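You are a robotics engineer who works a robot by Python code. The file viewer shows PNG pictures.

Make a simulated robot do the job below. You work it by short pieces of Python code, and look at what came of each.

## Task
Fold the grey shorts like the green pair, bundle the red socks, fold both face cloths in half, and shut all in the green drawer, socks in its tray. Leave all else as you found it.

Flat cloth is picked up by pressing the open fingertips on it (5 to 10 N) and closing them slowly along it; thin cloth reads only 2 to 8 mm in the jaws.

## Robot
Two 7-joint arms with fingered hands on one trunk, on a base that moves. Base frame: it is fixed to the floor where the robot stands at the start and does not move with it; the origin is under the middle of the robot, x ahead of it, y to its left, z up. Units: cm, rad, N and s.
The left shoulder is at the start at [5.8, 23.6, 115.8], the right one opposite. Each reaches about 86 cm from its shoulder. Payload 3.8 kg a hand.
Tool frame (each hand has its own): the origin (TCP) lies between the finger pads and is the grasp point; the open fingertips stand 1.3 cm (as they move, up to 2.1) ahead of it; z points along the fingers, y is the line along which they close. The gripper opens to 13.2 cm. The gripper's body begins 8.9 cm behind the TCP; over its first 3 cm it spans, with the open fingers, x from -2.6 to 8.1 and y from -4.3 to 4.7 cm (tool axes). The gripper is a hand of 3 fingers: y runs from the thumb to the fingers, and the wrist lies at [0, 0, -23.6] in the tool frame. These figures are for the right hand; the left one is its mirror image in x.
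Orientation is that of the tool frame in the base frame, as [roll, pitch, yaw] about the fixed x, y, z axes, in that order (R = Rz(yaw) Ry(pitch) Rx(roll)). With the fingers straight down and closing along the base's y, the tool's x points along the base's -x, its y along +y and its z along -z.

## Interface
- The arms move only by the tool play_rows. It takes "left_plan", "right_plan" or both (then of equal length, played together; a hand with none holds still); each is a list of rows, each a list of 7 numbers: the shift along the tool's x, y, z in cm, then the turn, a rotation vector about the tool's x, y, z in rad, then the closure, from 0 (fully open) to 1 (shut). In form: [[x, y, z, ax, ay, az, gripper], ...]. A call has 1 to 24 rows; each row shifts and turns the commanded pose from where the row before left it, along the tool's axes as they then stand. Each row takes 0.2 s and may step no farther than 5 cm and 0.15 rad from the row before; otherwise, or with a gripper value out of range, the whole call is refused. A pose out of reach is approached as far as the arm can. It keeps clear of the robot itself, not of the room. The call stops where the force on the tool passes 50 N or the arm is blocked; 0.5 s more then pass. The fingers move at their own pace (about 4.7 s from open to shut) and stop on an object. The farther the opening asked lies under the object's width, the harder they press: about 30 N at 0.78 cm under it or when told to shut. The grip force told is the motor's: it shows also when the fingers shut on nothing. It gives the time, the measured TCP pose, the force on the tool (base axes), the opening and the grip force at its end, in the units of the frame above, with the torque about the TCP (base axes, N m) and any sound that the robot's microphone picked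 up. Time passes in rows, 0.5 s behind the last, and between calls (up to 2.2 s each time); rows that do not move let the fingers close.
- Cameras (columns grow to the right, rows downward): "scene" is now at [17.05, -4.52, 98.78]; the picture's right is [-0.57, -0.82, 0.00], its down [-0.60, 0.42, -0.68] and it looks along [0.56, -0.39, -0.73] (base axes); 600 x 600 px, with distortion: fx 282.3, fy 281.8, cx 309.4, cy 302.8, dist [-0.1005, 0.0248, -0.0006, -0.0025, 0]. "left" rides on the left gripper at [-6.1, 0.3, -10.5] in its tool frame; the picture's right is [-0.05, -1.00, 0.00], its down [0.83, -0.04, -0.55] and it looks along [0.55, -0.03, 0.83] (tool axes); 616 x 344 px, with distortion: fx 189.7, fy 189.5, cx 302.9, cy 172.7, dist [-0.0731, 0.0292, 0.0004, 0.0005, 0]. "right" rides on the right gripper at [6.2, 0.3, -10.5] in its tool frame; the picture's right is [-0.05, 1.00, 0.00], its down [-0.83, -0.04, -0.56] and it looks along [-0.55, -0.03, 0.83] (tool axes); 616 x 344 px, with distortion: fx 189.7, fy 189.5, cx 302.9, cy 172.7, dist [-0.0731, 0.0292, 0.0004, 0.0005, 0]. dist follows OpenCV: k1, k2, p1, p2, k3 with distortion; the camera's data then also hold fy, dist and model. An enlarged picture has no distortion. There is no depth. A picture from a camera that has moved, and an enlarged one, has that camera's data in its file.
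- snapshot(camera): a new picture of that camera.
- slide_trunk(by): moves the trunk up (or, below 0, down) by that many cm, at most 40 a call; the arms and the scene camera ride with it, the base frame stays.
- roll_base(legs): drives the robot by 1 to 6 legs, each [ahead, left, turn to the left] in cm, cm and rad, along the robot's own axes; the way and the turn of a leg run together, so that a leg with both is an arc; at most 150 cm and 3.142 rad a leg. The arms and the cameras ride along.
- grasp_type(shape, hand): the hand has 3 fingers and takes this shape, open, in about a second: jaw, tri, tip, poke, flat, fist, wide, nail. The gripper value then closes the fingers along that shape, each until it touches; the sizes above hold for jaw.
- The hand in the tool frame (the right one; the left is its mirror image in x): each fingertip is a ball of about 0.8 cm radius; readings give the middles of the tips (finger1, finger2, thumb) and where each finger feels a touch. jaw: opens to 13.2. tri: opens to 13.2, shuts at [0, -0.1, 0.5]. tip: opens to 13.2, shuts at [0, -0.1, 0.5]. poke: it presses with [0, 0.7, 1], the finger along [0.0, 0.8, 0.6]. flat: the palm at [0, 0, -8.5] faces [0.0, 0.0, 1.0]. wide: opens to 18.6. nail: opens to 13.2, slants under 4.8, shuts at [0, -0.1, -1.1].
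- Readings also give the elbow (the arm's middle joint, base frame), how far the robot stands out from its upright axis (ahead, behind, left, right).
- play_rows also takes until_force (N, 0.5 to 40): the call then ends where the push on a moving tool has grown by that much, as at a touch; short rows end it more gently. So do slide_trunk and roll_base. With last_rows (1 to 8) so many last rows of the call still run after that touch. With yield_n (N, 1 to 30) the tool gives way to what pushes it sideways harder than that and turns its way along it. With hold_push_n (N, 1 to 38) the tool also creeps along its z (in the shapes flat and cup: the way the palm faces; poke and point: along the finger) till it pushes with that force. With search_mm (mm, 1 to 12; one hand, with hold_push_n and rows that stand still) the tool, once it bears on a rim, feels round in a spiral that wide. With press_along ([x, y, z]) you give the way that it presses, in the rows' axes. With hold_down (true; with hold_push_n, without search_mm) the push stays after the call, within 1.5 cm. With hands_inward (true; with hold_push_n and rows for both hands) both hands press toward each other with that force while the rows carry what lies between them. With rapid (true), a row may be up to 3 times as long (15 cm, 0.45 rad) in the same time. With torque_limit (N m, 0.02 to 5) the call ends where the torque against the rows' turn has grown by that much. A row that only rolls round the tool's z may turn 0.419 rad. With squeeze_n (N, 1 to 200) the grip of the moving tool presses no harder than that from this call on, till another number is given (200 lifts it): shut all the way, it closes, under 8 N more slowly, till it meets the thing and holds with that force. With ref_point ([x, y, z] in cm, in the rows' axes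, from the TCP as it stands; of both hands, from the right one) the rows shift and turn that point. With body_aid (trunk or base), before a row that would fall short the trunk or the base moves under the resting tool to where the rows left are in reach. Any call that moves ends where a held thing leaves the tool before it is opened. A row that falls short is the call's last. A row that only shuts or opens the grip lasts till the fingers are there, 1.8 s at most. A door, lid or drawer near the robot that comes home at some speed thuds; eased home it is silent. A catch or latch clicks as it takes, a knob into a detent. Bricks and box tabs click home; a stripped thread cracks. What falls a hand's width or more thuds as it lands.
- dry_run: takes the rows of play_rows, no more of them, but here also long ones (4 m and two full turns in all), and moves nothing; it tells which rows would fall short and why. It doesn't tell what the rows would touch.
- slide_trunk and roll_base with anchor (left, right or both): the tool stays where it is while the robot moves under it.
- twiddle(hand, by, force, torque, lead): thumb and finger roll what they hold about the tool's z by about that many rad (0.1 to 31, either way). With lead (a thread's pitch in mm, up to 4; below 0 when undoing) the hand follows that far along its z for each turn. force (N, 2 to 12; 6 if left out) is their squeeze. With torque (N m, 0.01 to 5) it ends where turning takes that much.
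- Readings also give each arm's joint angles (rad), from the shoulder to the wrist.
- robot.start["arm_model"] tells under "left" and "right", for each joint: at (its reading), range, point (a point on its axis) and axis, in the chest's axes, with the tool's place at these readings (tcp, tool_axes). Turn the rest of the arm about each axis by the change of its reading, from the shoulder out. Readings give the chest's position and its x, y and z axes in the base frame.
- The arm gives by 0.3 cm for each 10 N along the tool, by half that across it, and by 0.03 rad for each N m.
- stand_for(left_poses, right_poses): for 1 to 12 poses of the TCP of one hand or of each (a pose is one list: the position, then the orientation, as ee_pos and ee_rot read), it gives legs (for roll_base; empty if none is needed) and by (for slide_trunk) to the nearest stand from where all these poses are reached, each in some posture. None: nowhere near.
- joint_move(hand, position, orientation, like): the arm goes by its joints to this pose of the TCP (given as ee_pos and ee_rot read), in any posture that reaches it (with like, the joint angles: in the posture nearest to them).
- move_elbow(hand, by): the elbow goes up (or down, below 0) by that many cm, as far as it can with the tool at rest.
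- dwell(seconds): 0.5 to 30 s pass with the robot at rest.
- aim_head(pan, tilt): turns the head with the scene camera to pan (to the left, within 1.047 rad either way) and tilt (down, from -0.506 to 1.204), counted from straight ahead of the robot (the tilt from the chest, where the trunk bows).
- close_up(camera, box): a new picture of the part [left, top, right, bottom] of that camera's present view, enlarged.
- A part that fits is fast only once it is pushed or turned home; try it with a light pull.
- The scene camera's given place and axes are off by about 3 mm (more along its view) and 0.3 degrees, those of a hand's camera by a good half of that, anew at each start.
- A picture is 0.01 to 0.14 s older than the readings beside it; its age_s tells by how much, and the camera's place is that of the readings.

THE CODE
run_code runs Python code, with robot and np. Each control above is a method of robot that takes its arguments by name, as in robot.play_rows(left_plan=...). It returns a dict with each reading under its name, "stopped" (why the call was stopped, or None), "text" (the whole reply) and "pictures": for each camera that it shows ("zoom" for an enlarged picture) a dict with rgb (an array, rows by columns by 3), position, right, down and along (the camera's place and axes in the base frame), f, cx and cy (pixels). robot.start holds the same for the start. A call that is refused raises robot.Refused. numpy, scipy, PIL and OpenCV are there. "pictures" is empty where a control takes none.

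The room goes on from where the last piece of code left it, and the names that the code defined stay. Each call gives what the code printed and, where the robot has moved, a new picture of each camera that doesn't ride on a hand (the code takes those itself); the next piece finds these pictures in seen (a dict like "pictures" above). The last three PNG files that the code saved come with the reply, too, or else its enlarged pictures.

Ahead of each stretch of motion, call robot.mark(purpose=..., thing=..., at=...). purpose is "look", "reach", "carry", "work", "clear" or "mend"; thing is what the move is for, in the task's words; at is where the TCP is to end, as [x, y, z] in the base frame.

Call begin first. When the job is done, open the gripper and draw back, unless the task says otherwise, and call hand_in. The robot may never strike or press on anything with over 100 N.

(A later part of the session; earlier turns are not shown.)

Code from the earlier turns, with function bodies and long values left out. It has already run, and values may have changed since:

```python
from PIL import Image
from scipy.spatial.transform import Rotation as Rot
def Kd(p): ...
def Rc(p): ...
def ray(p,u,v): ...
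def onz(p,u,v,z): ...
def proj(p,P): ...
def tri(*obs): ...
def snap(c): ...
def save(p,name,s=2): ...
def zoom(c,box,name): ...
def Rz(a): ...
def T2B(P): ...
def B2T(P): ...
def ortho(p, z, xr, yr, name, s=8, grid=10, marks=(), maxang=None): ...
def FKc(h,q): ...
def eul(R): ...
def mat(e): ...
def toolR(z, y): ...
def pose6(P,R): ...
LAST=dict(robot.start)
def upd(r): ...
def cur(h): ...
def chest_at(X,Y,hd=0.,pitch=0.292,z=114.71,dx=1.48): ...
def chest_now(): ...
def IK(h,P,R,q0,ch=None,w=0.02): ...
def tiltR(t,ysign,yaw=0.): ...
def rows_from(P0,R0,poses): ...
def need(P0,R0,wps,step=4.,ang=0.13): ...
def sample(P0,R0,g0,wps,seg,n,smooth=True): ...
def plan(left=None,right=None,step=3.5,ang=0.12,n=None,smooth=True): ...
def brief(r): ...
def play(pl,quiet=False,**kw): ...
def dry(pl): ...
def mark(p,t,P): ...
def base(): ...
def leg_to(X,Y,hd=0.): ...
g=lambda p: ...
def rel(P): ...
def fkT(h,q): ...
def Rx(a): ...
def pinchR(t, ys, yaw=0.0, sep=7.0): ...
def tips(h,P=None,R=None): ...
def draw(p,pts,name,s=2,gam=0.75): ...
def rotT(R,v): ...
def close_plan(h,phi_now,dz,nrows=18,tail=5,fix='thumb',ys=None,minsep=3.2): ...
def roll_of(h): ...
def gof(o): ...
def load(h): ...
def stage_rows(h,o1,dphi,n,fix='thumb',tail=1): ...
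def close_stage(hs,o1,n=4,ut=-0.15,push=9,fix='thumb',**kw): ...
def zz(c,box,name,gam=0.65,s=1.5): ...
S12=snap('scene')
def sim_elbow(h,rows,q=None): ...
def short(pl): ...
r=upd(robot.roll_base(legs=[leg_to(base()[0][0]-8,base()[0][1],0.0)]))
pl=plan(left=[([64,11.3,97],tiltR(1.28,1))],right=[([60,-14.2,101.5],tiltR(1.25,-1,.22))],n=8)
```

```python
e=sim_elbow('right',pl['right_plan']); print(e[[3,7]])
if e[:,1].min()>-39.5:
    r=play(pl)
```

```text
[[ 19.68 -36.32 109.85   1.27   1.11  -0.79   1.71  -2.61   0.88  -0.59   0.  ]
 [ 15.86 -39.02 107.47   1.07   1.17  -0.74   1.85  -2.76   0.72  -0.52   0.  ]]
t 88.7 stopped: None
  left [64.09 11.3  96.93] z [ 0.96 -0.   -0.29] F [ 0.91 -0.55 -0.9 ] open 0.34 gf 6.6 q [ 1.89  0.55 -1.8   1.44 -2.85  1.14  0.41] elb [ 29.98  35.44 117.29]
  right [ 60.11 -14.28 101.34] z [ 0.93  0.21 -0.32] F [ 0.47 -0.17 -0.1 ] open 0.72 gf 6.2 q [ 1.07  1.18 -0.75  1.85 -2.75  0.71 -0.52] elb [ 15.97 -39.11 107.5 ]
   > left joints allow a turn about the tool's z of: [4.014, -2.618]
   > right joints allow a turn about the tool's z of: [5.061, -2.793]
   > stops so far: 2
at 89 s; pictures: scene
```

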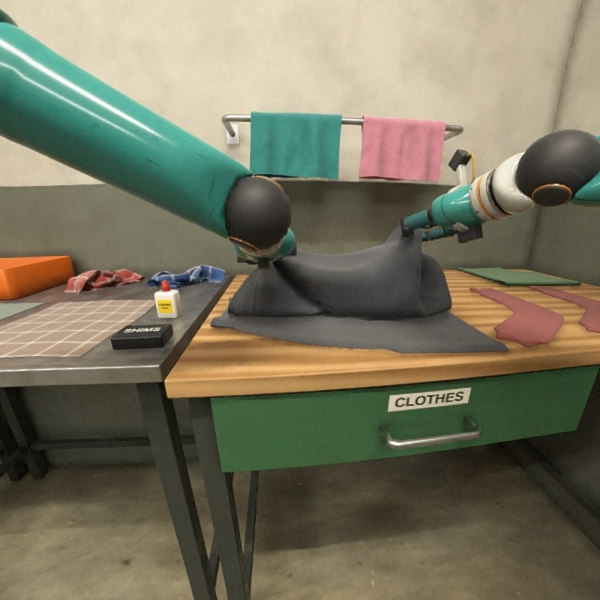

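```python
for tp,yw in [(1.6,.22),(1.6,.3),(1.45,.22),(1.6,.15)]:
    pl=plan(right=[([50,-14.2,91.5],tiltR(tp,-1,yw))],n=10)
    e=sim_elbow('right',pl['right_plan']); print(tp,yw,short(pl)); print(e[[1,4,7,9]])
draw(snap('left'),[],'l.png');draw(snap('right'),[],'r.png'); z=zz('scene',[200,190,520,370],'z1.png',s=2)
```

```text
1.6 0.22 ['every row is in reach']
[[ 12.58 -36.51  97.54   0.76   0.92  -0.36   1.91  -2.83   0.75  -0.83   0.01]
 [  6.72 -28.45  87.22   0.52   0.52  -0.04   1.96  -2.83   0.69  -1.32   0.  ]
 [  1.52 -25.82  84.5    0.37   0.4   -0.01   1.98  -2.83   0.47  -1.46   0.  ]
 [ -1.54 -25.2   83.83   0.28   0.37  -0.03   1.96  -2.83   0.3   -1.51   0.  ]]
1.6 0.3 ['every row is in reach']
[[ 12.69 -37.54  99.12   0.78   0.98  -0.42   1.9   -2.83   0.71  -0.76   0.01]
 [  7.03 -32.37  89.83   0.53   0.67  -0.14   1.95  -2.83   0.62  -1.16   0.  ]
 [  2.05 -30.38  86.84   0.37   0.57  -0.09   1.95  -2.83   0.4   -1.3    0.  ]
 [ -0.78 -29.86  86.04   0.29   0.54  -0.1    1.93  -2.83   0.22  -1.35   0.  ]]
1.45 0.22 ['every row is in reach']
[[ 13.35 -38.15 100.88   0.83   1.03  -0.49   1.91  -2.83   0.75  -0.68   0.01]
 [  7.99 -31.22  89.44   0.56   0.63  -0.11   1.98  -2.83   0.77  -1.18   0.  ]
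 [  2.96 -27.17  85.39   0.41   0.45  -0.02   2.02  -2.83   0.67  -1.4    0.  ]
 [ -0.25 -26.    84.28   0.31   0.4   -0.01   2.04  -2.83   0.56  -1.46   0.  ]]
1.6 0.15 ['every row is in reach']
[[ 12.46 -35.29  95.92   0.74   0.86  -0.3    1.91  -2.83   0.79  -0.9    0.01]
 [  6.57 -23.7   85.14   0.52   0.35   0.06   1.97  -2.83   0.76  -1.5    0.  ]
 [  1.26 -20.98  82.99   0.37   0.23   0.07   1.99  -2.83   0.53  -1.63   0.  ]
 [ -1.95 -20.45  82.48   0.28   0.21   0.04   1.97  -2.83   0.35  -1.66   0.  ]]
at 89 s; pictures: scene, l.png, r.png, z1.png
```

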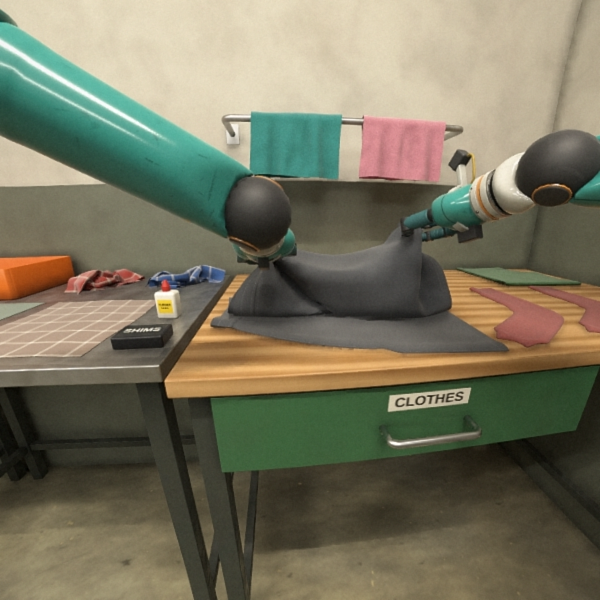

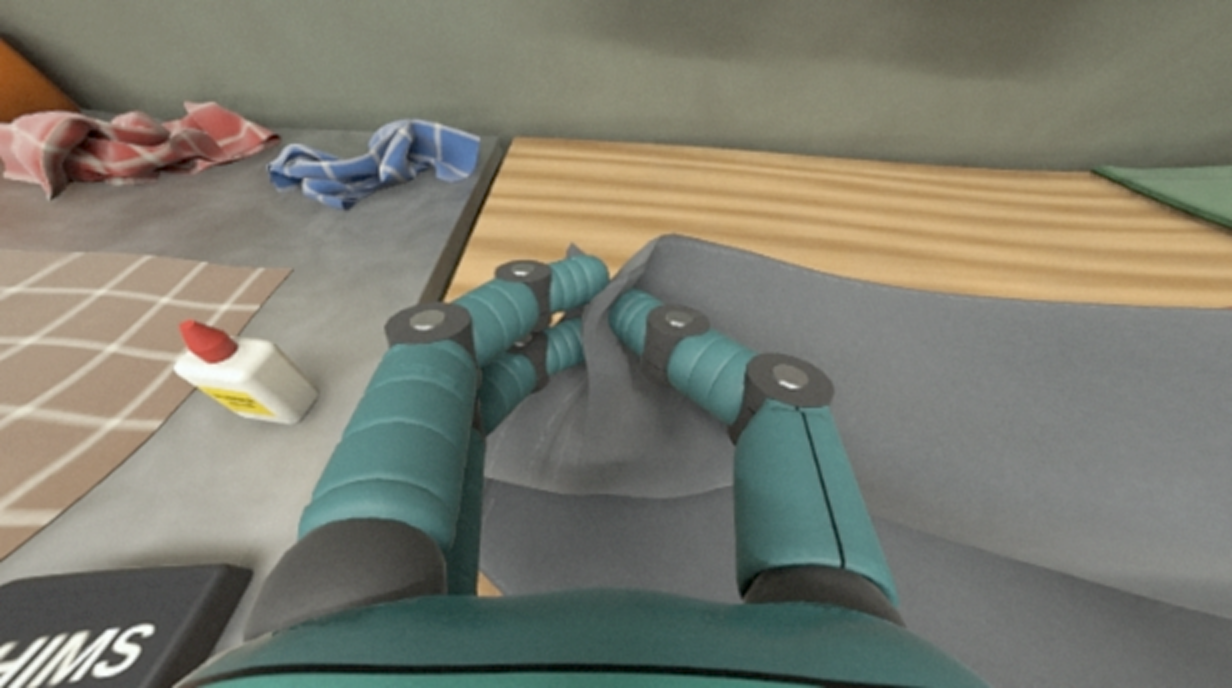

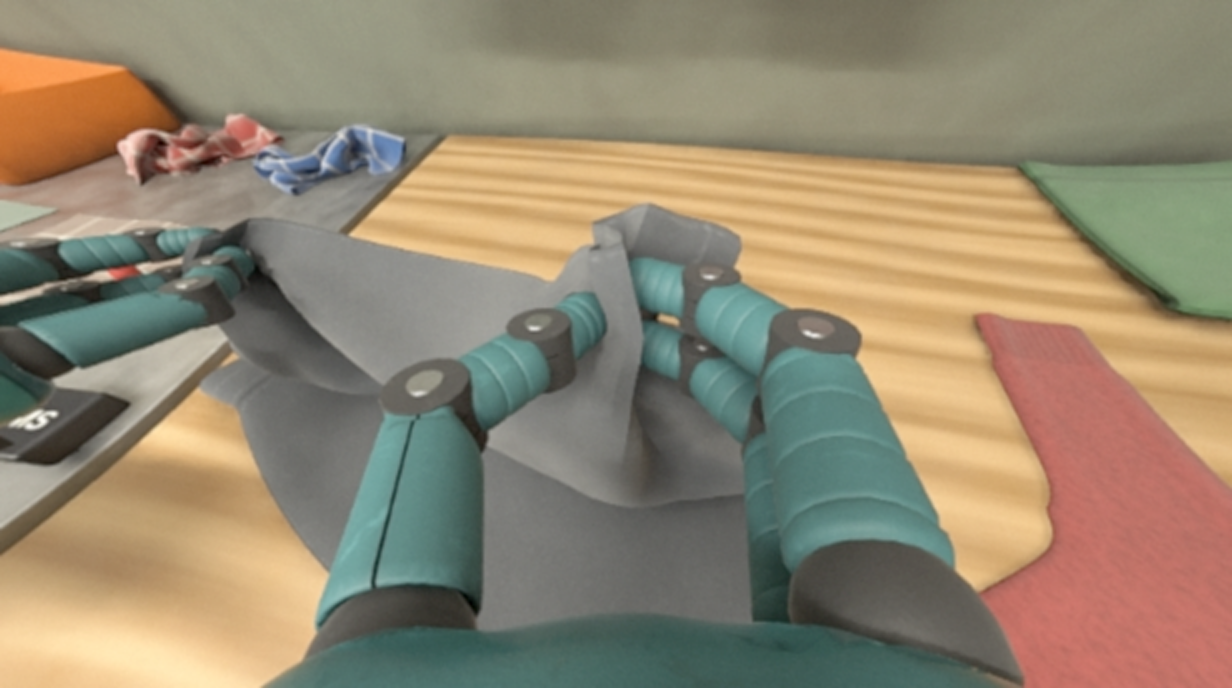

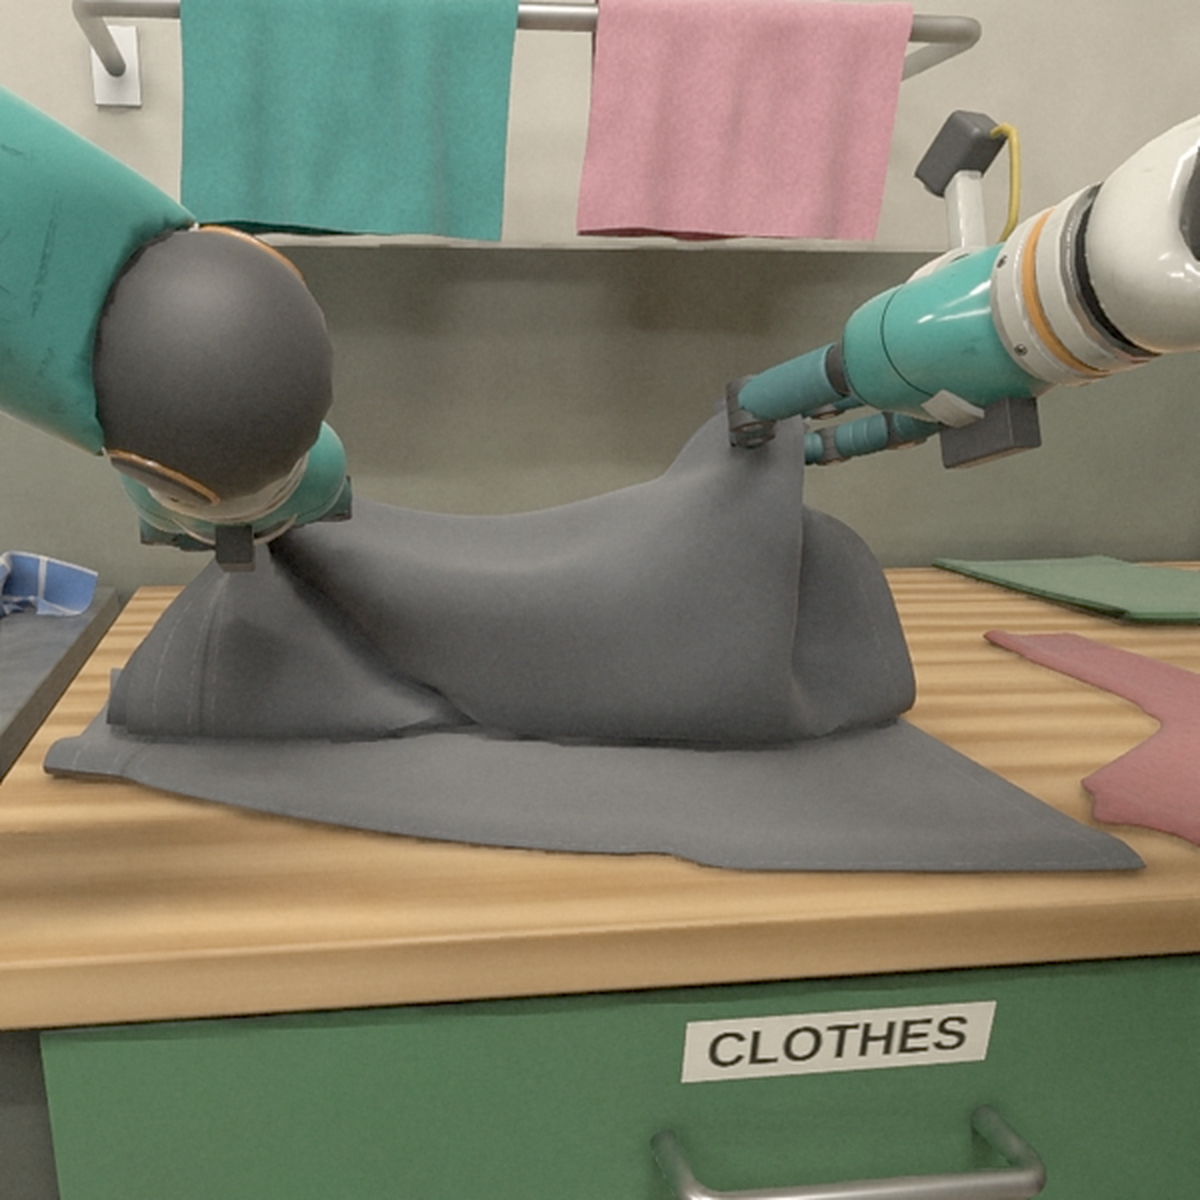

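```python
pl=plan(left=[([59.8,11.6,91.6],tiltR(1.58,1))],right=[([50.5,-14.4,91.2],tiltR(1.72,-1,.2))],n=12)
print(short(pl)); print(sim_elbow('right',pl['right_plan'])[[3,7,11]]); print(sim_elbow('left',pl['left_plan'])[[3,7,11]])
if short(pl)==['every row is in reach']:
    r=play(pl)
    draw(snap('left'),[],'l.png');draw(snap('right'),[],'r.png'); z=zz('scene',[200,220,530,400],'z1.png',s=2)
```

```text
['every row is in reach']
[[  9.19 -29.55  88.96   0.6    0.58  -0.08   1.92  -2.83   0.73  -1.25   0.  ]
 [  3.08 -24.97  84.52   0.41   0.38   0.01   1.93  -2.83   0.45  -1.49   0.  ]
 [ -1.58 -24.03  83.43   0.28   0.33  -0.04   1.86  -2.83   0.09  -1.55   0.  ]]
[[ 29.54  30.02 120.98   2.06   0.4   -2.2    1.46  -2.83   1.18   0.83   0.  ]
 [ 28.96  26.04 120.22   2.09   0.26  -2.4    1.46  -2.83   1.29   1.05   0.  ]
 [ 28.45  23.49 117.71   2.05   0.16  -2.5    1.42  -2.83   1.41   1.18   0.  ]]
t 91.9 stopped: None
  left [59.76 11.51 91.54] z [1.   0.   0.01] F [ 0.94 -0.65 -1.1 ] open 0.34 gf 5.9 q [ 2.02  0.17 -2.47  1.41 -2.86  1.43  1.15] elb [ 28.63  24.17 117.22]
  right [ 50.48 -14.4   91.21] z [0.97 0.2  0.15] F [0.73 0.02 0.1 ] open 0.65 gf 6.2 q [ 0.28  0.32 -0.03  1.85 -2.7   0.09 -1.7 ] elb [ -1.6  -23.69  83.4 ]
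   > left joints allow a turn about the tool's z of: [4.189, -1.745]
   > right joints allow a turn about the tool's z of: [2.793, -1.396]
   > stops so far: 2
at 92 s; pictures: scene, l.png, r.png, z1.png
```

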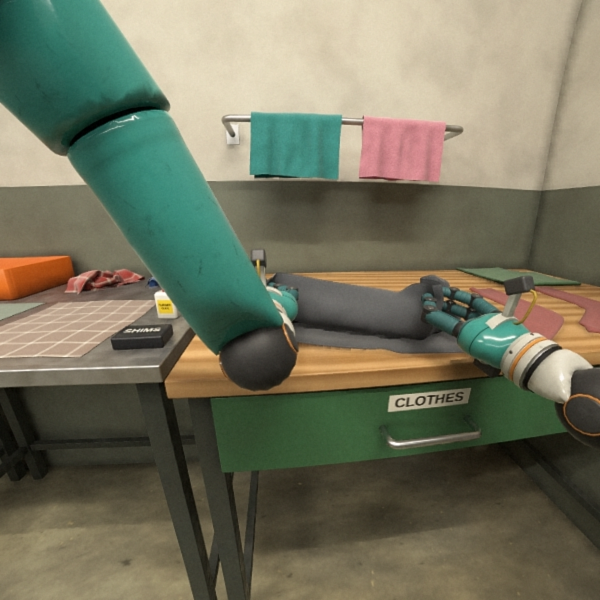

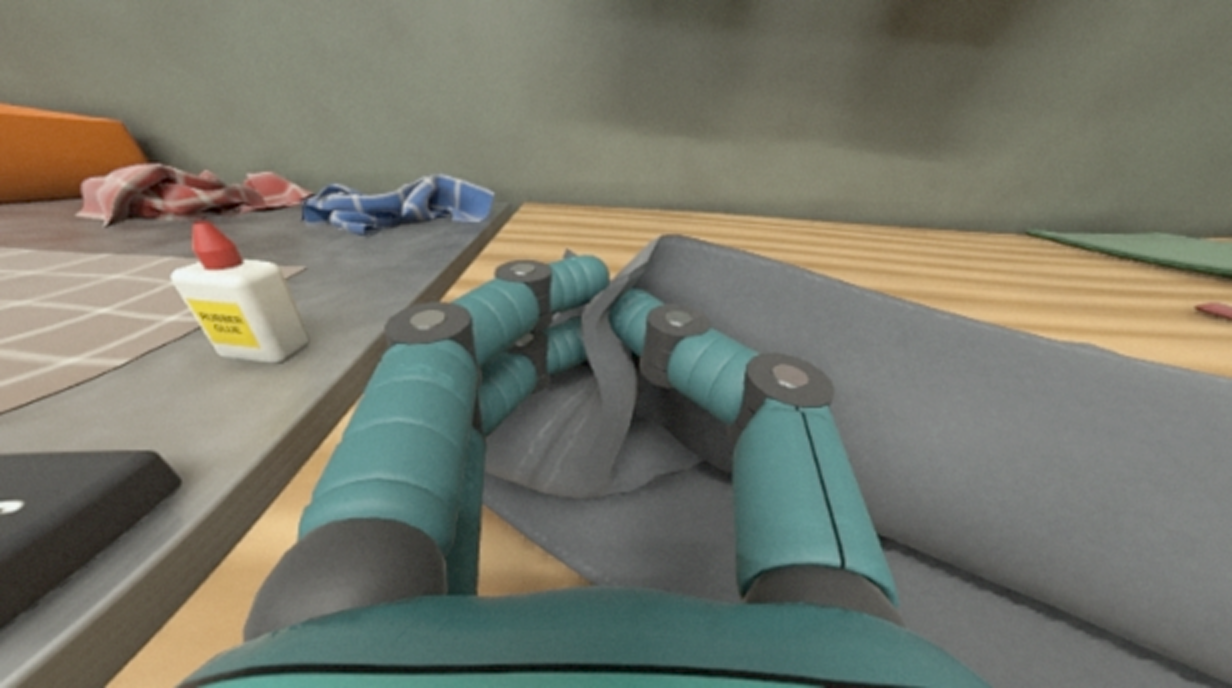

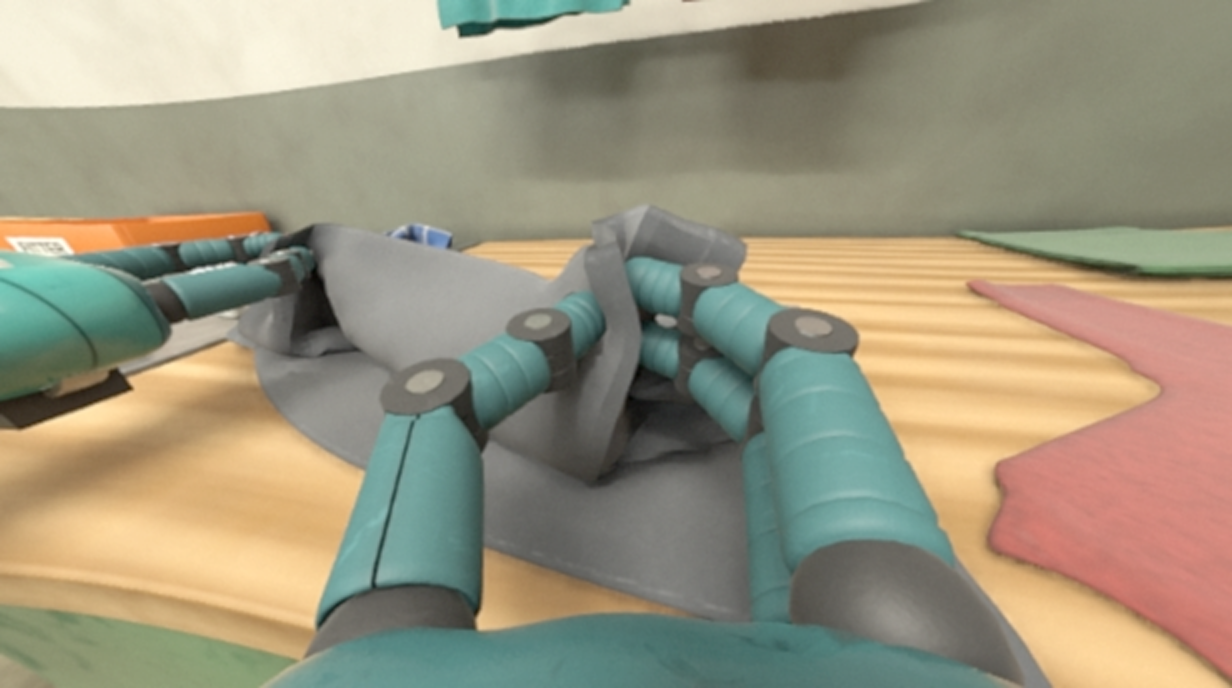

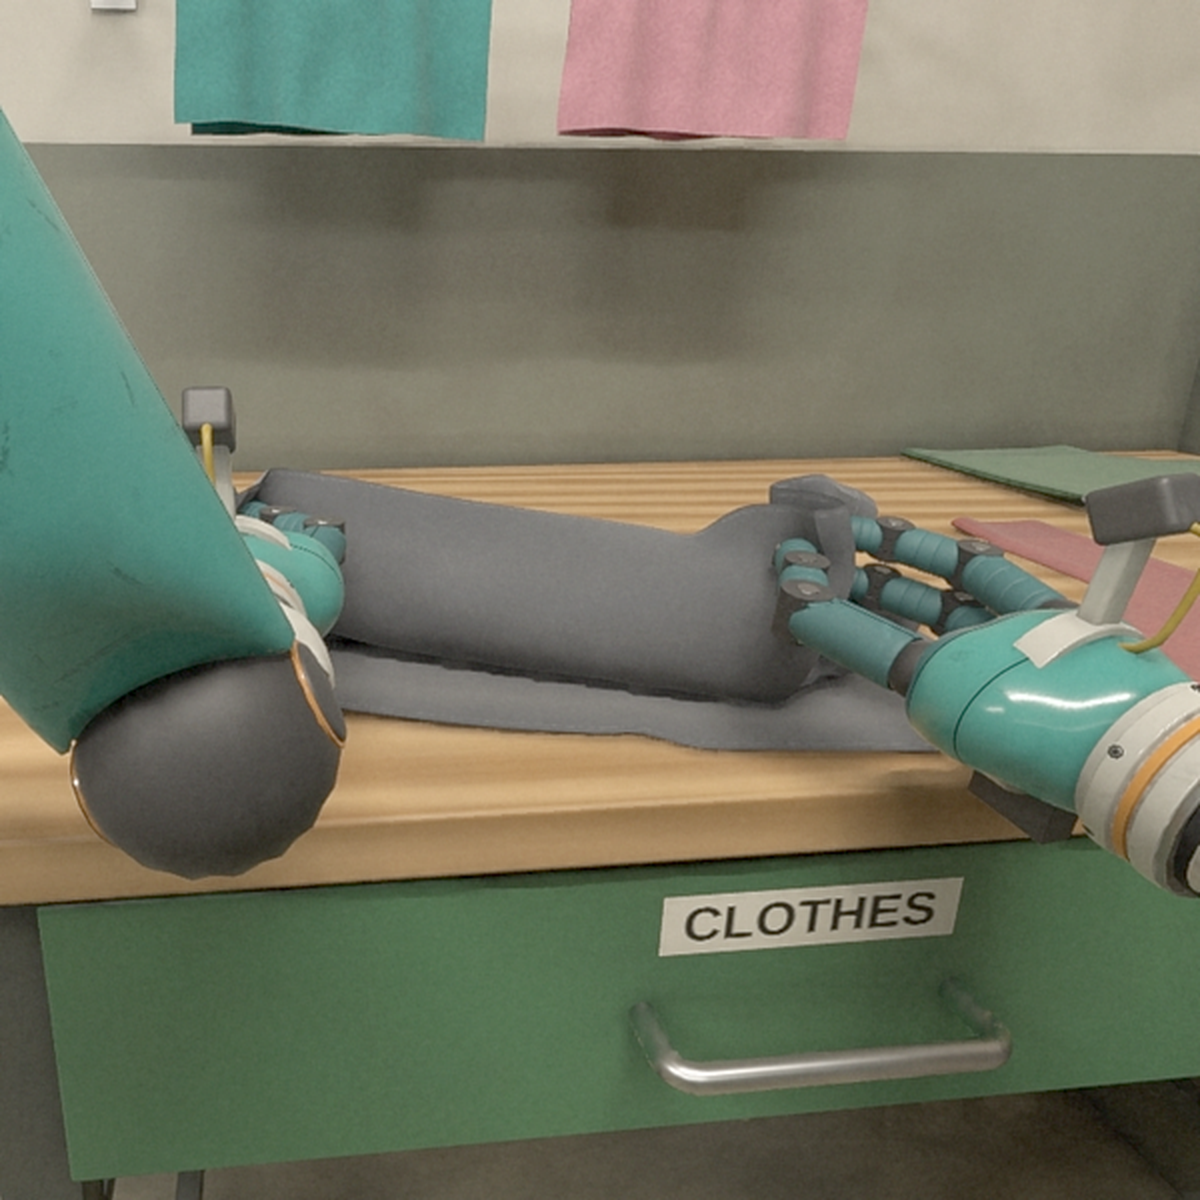

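```python
mark('clear','grey shorts',[40,-16,91])
Pl,Rl=cur('left');Pr,Rr=cur('right')
lw=[(Pl+[-0.8,0,0],Rl,1),(Pl+[-1.6,0,0],Rl,1),(Pl+[-2.2,0,0],Rl,.85),(Pl+[-2.8,0,0],Rl,.7)]+[(Pl+[-2.8-0.9*i,0,0.1*i],Rl,.6) for i in range(1,10)]
rw=[(Pr+[-0.8,0,-.3],Rr,1),(Pr+[-1.6,0,-.7],Rr,1),(Pr+[-2.2,0,-1],Rr,.85),(Pr+[-2.8,0,-1.2],Rr,.7)]+[(Pr+[-2.8-0.9*i,0,-1.2],Rr,.6) for i in range(1,10)]
pl={'left_plan':rows_from(Pl,Rl,lw),'right_plan':rows_from(Pr,Rr,rw)}
print(short(pl)); print(sim_elbow('right',pl['right_plan'])[[3,7,12]]); print(sim_elbow('left',pl['left_plan'])[[3,7,12]])
```

```text
['every row is in reach']
[[ -4.56 -23.87  83.28   0.19   0.32  -0.04   1.9   -2.7    0.05  -1.7    0.  ]
 [ -8.17 -23.93  83.49   0.09   0.31  -0.05   2.    -2.71   0.05  -1.71   0.  ]
 [-12.72 -24.09  84.36  -0.05   0.32  -0.06   2.11  -2.71   0.02  -1.71   0.  ]]
[[ 28.32  23.26 118.21   2.06   0.15  -2.48   1.52  -2.82   1.51   1.19   0.  ]
 [ 28.1   22.84 119.19   2.09   0.15  -2.46   1.66  -2.8    1.62   1.21   0.  ]
 [ 27.79  22.16 119.9    2.12   0.14  -2.43   1.81  -2.77   1.76   1.24   0.  ]]
at 92 s; pictures: scene
```

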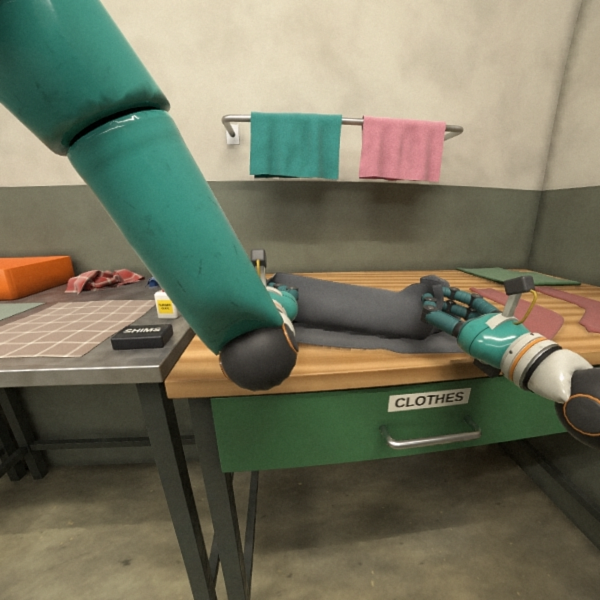

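```python
r=play(pl)
draw(snap('left'),[],'l.png');draw(snap('right'),[],'r.png'); z=zz('scene',[200,220,530,400],'z1.png',s=2)
```

```text
t 95.2 stopped: None
  left [48.92 11.49 92.44] z [1.   0.   0.01] F [ 0.94 -0.33 -0.9 ] open 5.17 gf 0.1 q [ 2.1   0.16 -2.41  1.81 -2.8   1.77  1.21] elb [ 28.1   22.87 119.61]
  right [ 39.62 -14.36  90.05] z [0.97 0.2  0.15] F [ 0.54 -0.04  0.3 ] open 5.21 gf 0.1 q [-0.04  0.31 -0.06  2.12 -2.43  0.03 -2.  ] elb [-12.69 -23.85  84.19]
   > left joints allow a turn about the tool's z of: [4.363, -1.745]
   > right joints allow a turn about the tool's z of: [2.967, -1.396]
   > stops so far: 2
at 95 s; pictures: scene, l.png, r.png, z1.png
```

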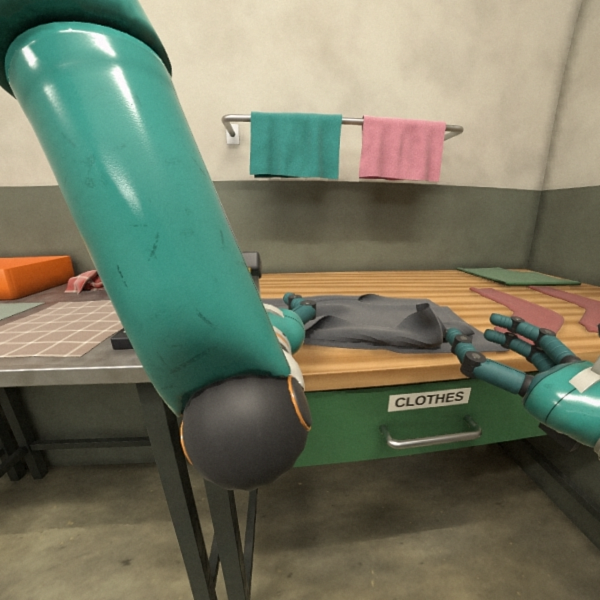

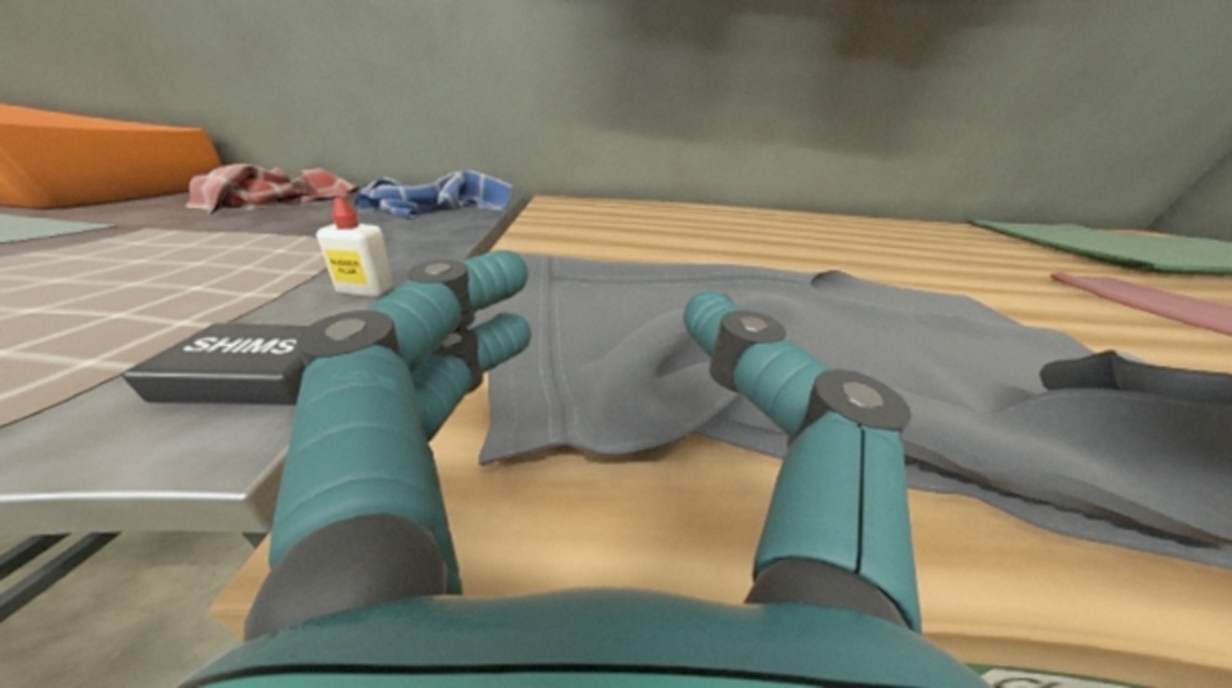

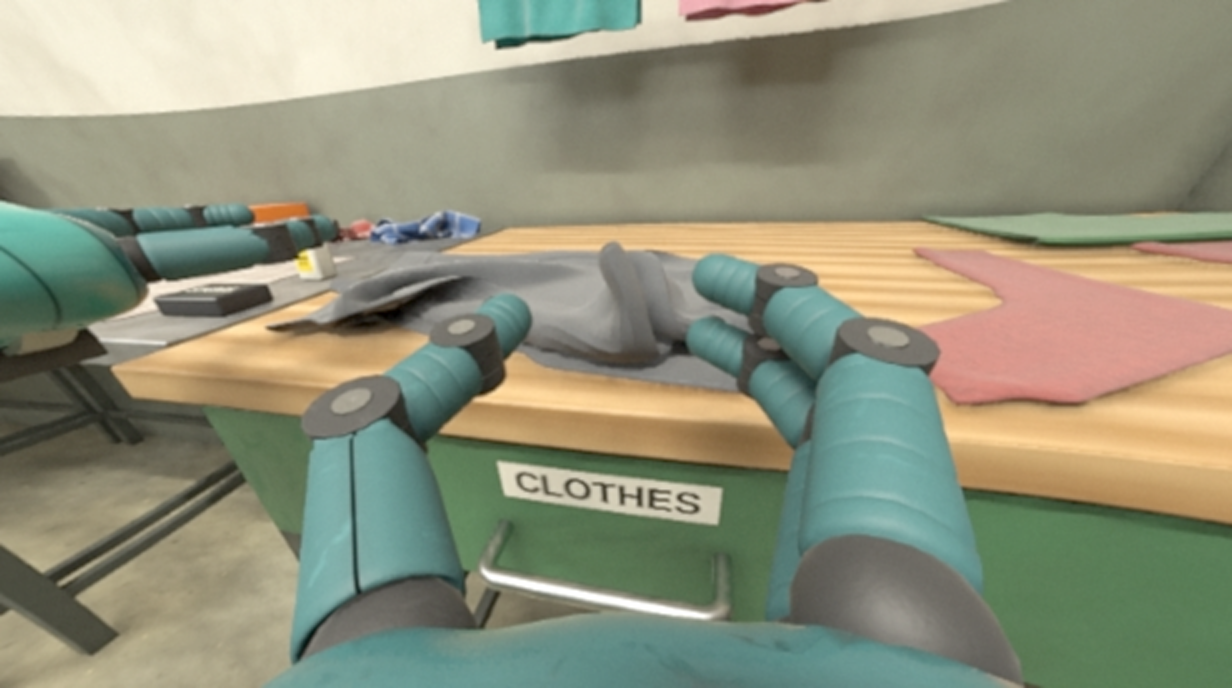

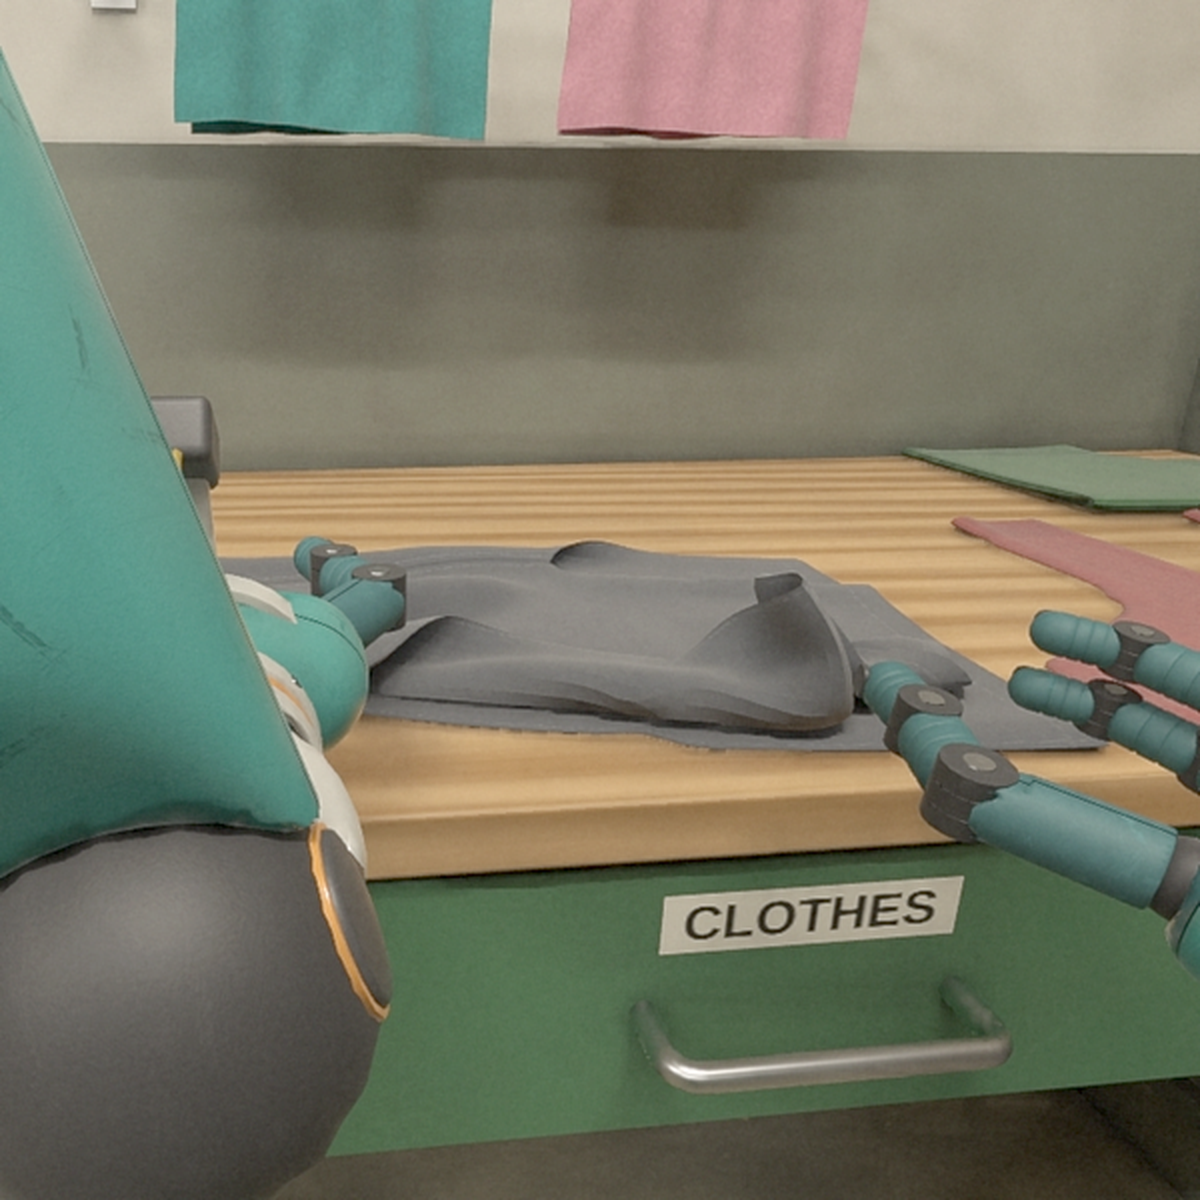

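```python
Pl,Rl=cur('left');Pr,Rr=cur('right')
pl=plan(left=[([52,11,99],tiltR(1.25,1),.3),([57,9,104],tiltR(.75,1),.15)],right=[([47,-14.4,97],tiltR(1.45,-1,.25),.4),([55,-15,102],tiltR(1.15,-1,.25),.2),([59,-15,104],tiltR(.8,-1,.05),.15)],n=20)
print(short(pl)); print(sim_elbow('right',pl['right_plan'])[1::3]); print(sim_elbow('left',pl['left_plan'])[1::3])
```

```text
['every row is in reach']
[[-10.06 -21.35  83.01   0.04   0.22   0.06   2.19  -2.5    0.32  -1.95   0.  ]
 [ -3.8  -20.47  82.38   0.22   0.19   0.16   2.24  -2.6    0.69  -1.82   0.  ]
 [  3.91 -21.58  83.71   0.45   0.25   0.21   2.2   -2.67   1.01  -1.7    0.  ]
 [ 11.69 -22.96  87.25   0.69   0.34   0.22   2.08  -2.68   1.26  -1.61   0.  ]
 [ 16.82 -23.01  90.86   0.86   0.39   0.19   1.96  -2.72   1.45  -1.54   0.  ]
 [ 20.71 -22.14  94.41   1.02   0.41   0.14   1.83  -2.79   1.61  -1.46   0.  ]
 [ 23.42 -21.49  97.77   1.14   0.43   0.09   1.69  -2.83   1.74  -1.38   0.  ]]
[[ 27.98  24.14 122.97   2.19   0.23  -2.37   1.87  -2.76   1.66   1.17   0.  ]
 [ 27.3   26.22 127.38   2.29   0.33  -2.31   1.92  -2.68   1.48   1.08   0.  ]
 [ 26.35  28.21 130.66   2.37   0.42  -2.26   1.92  -2.58   1.29   0.96   0.  ]
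 [ 25.39  29.7  132.94   2.43   0.48  -2.23   1.87  -2.43   1.1    0.81   0.  ]
 [ 24.6   30.52 134.41   2.47   0.52  -2.21   1.77  -2.22   0.94   0.6    0.  ]
 [ 24.38  30.88 134.81   2.48   0.54  -2.17   1.64  -1.95   0.84   0.32   0.  ]
 [ 25.03  31.06 133.8    2.44   0.54  -2.1    1.47  -1.68   0.85  -0.01   0.  ]]
at 95 s; pictures: scene
```

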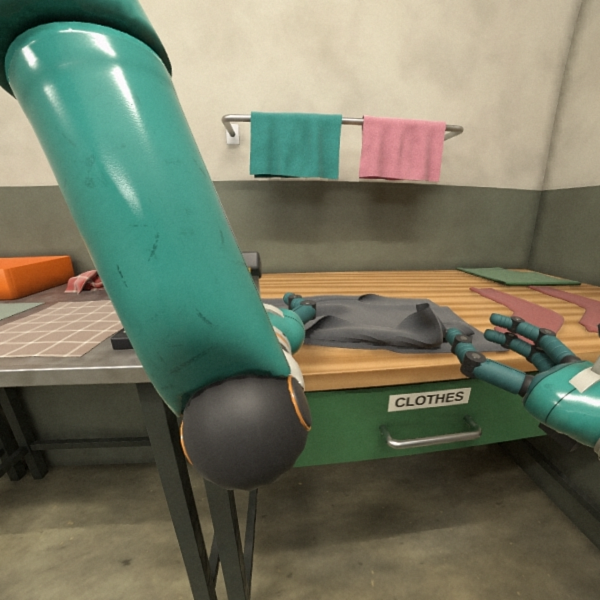

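```python
mark('reach','grey shorts',[59,-15,104])
r=play(pl)
L13=snap('left');R13=snap('right')
def gam(a,g=0.65): return (255*(a/255)**g).astype(np.uint8)
a=ortho(L13,85.2,(40,85),(-32,28),None,s=16,grid=5); Image.fromarray(gam(a)).save('o1.png')
b=ortho(R13,85.2,(40,85),(-32,28),None,s=16,grid=5); Image.fromarray(gam(b)).save('o2.png')
z=zz('scene',[200,260,520,380],'z1.png',s=2)
```

```text
t 99.7 stopped: None
  left [ 56.99   8.98 103.91] z [ 0.69  0.01 -0.73] F [ 0.69 -0.2   0.2 ] open 11.17 gf 0.1 q [ 2.45  0.52 -2.13  1.47 -1.67  0.83  0.01] elb [ 24.75  30.49 134.2 ]
  right [ 59.   -15.01 104.04] z [ 0.72  0.03 -0.7 ] F [ 0.25 -0.13  0.4 ] open 11.25 gf 0.0 q [ 1.14  0.54 -0.02  1.69 -2.72  1.7  -1.27] elb [ 23.09 -24.48  99.09]
   > left joints allow a turn about the tool's z of: [2.967, -2.967]
   > right joints allow a turn about the tool's z of: [4.363, -2.269]
   > stops so far: 2
at 100 s; pictures: scene, o1.png, o2.png, z1.png
```

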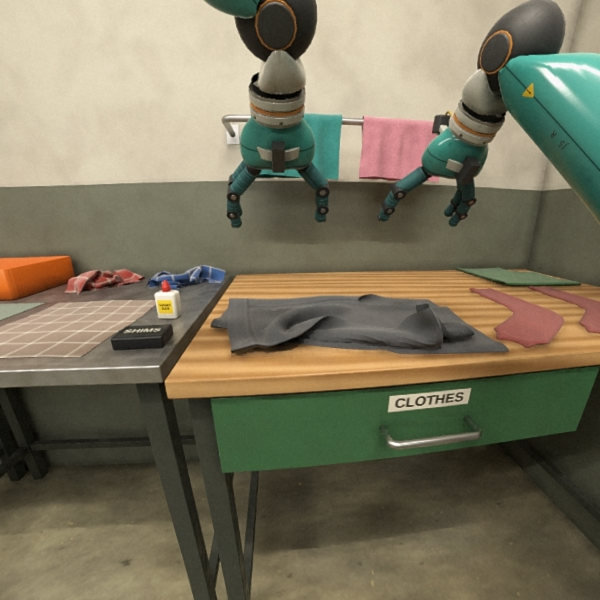

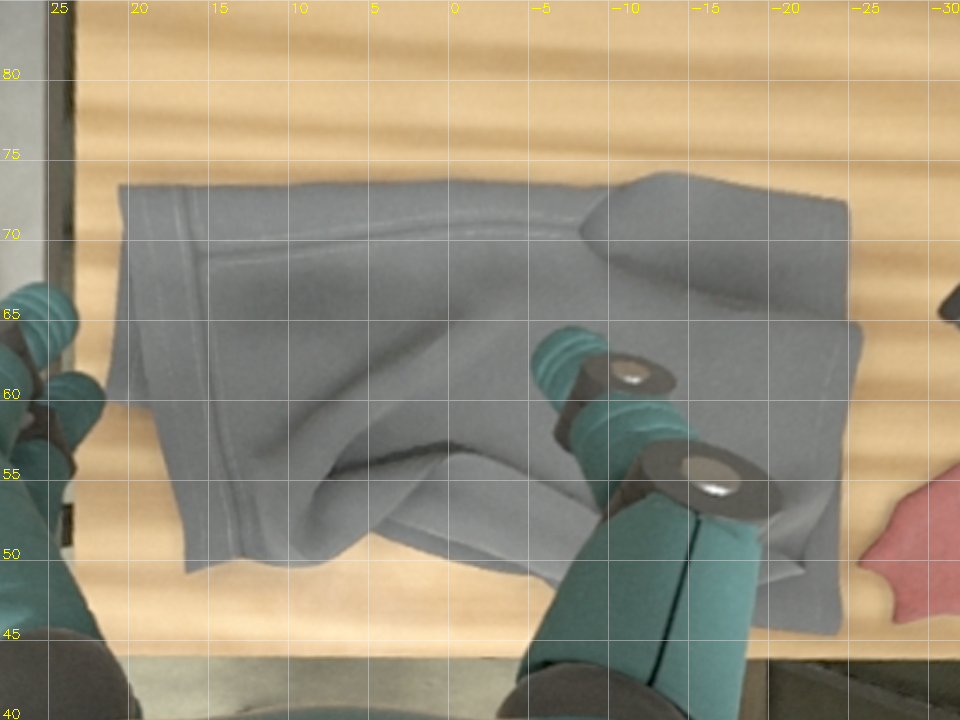

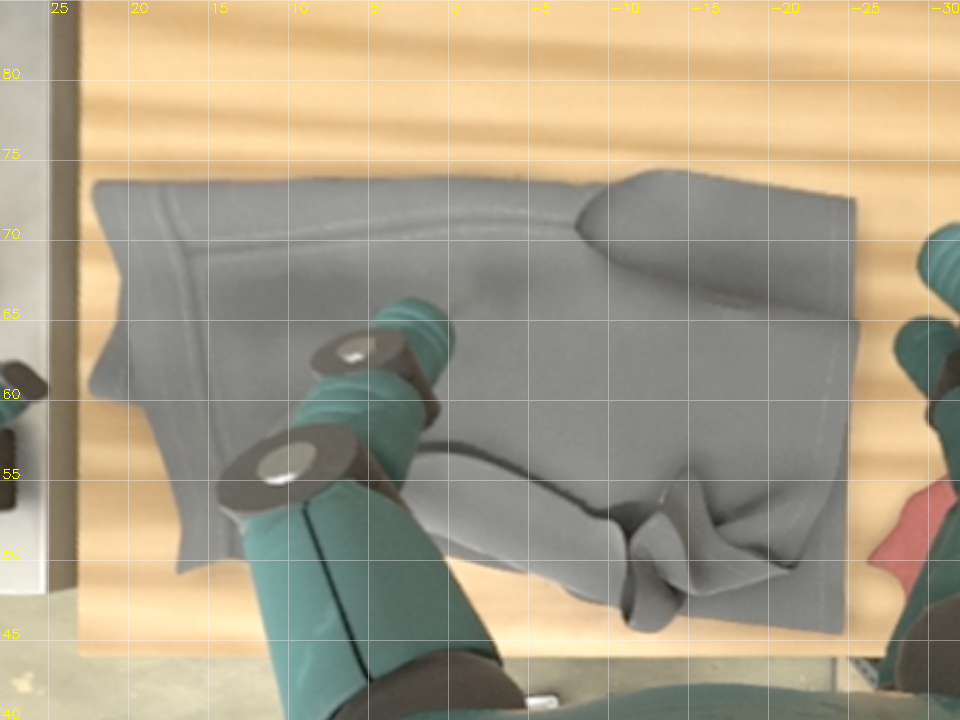

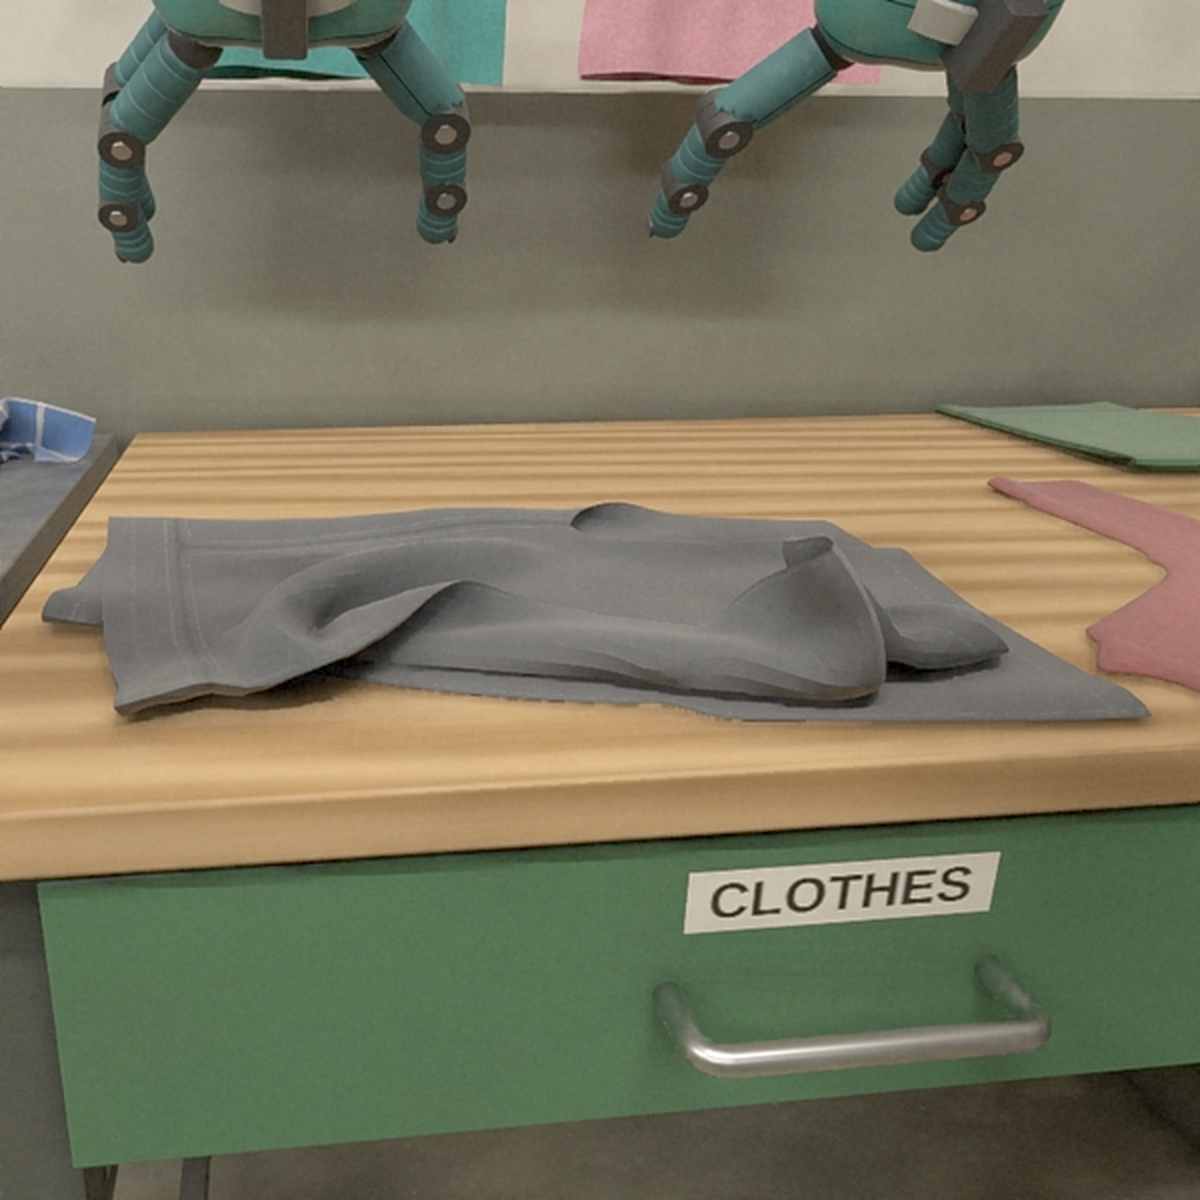

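```python
uv=proj(R13,T2B([51,-15,88]))[0]; print(uv)
Zr=zz('right',[int(uv[0])-70,int(uv[1])-55,int(uv[0])+70,int(uv[1])+45],'z1.png',s=2)
Zs=zz('scene',[390,275,490,375],'z2.png',s=2)
uv=proj(L13,T2B([51,-15,88]))[0]; print(uv)
Zl=zz('left',[int(uv[0])-70,int(uv[1])-55,int(uv[0])+70,int(uv[1])+45],'z3.png',s=2)
```

```text
[306.03 247.61]
[456.7 232.7]
at 100 s; pictures: z1.png, z2.png, z3.png
```

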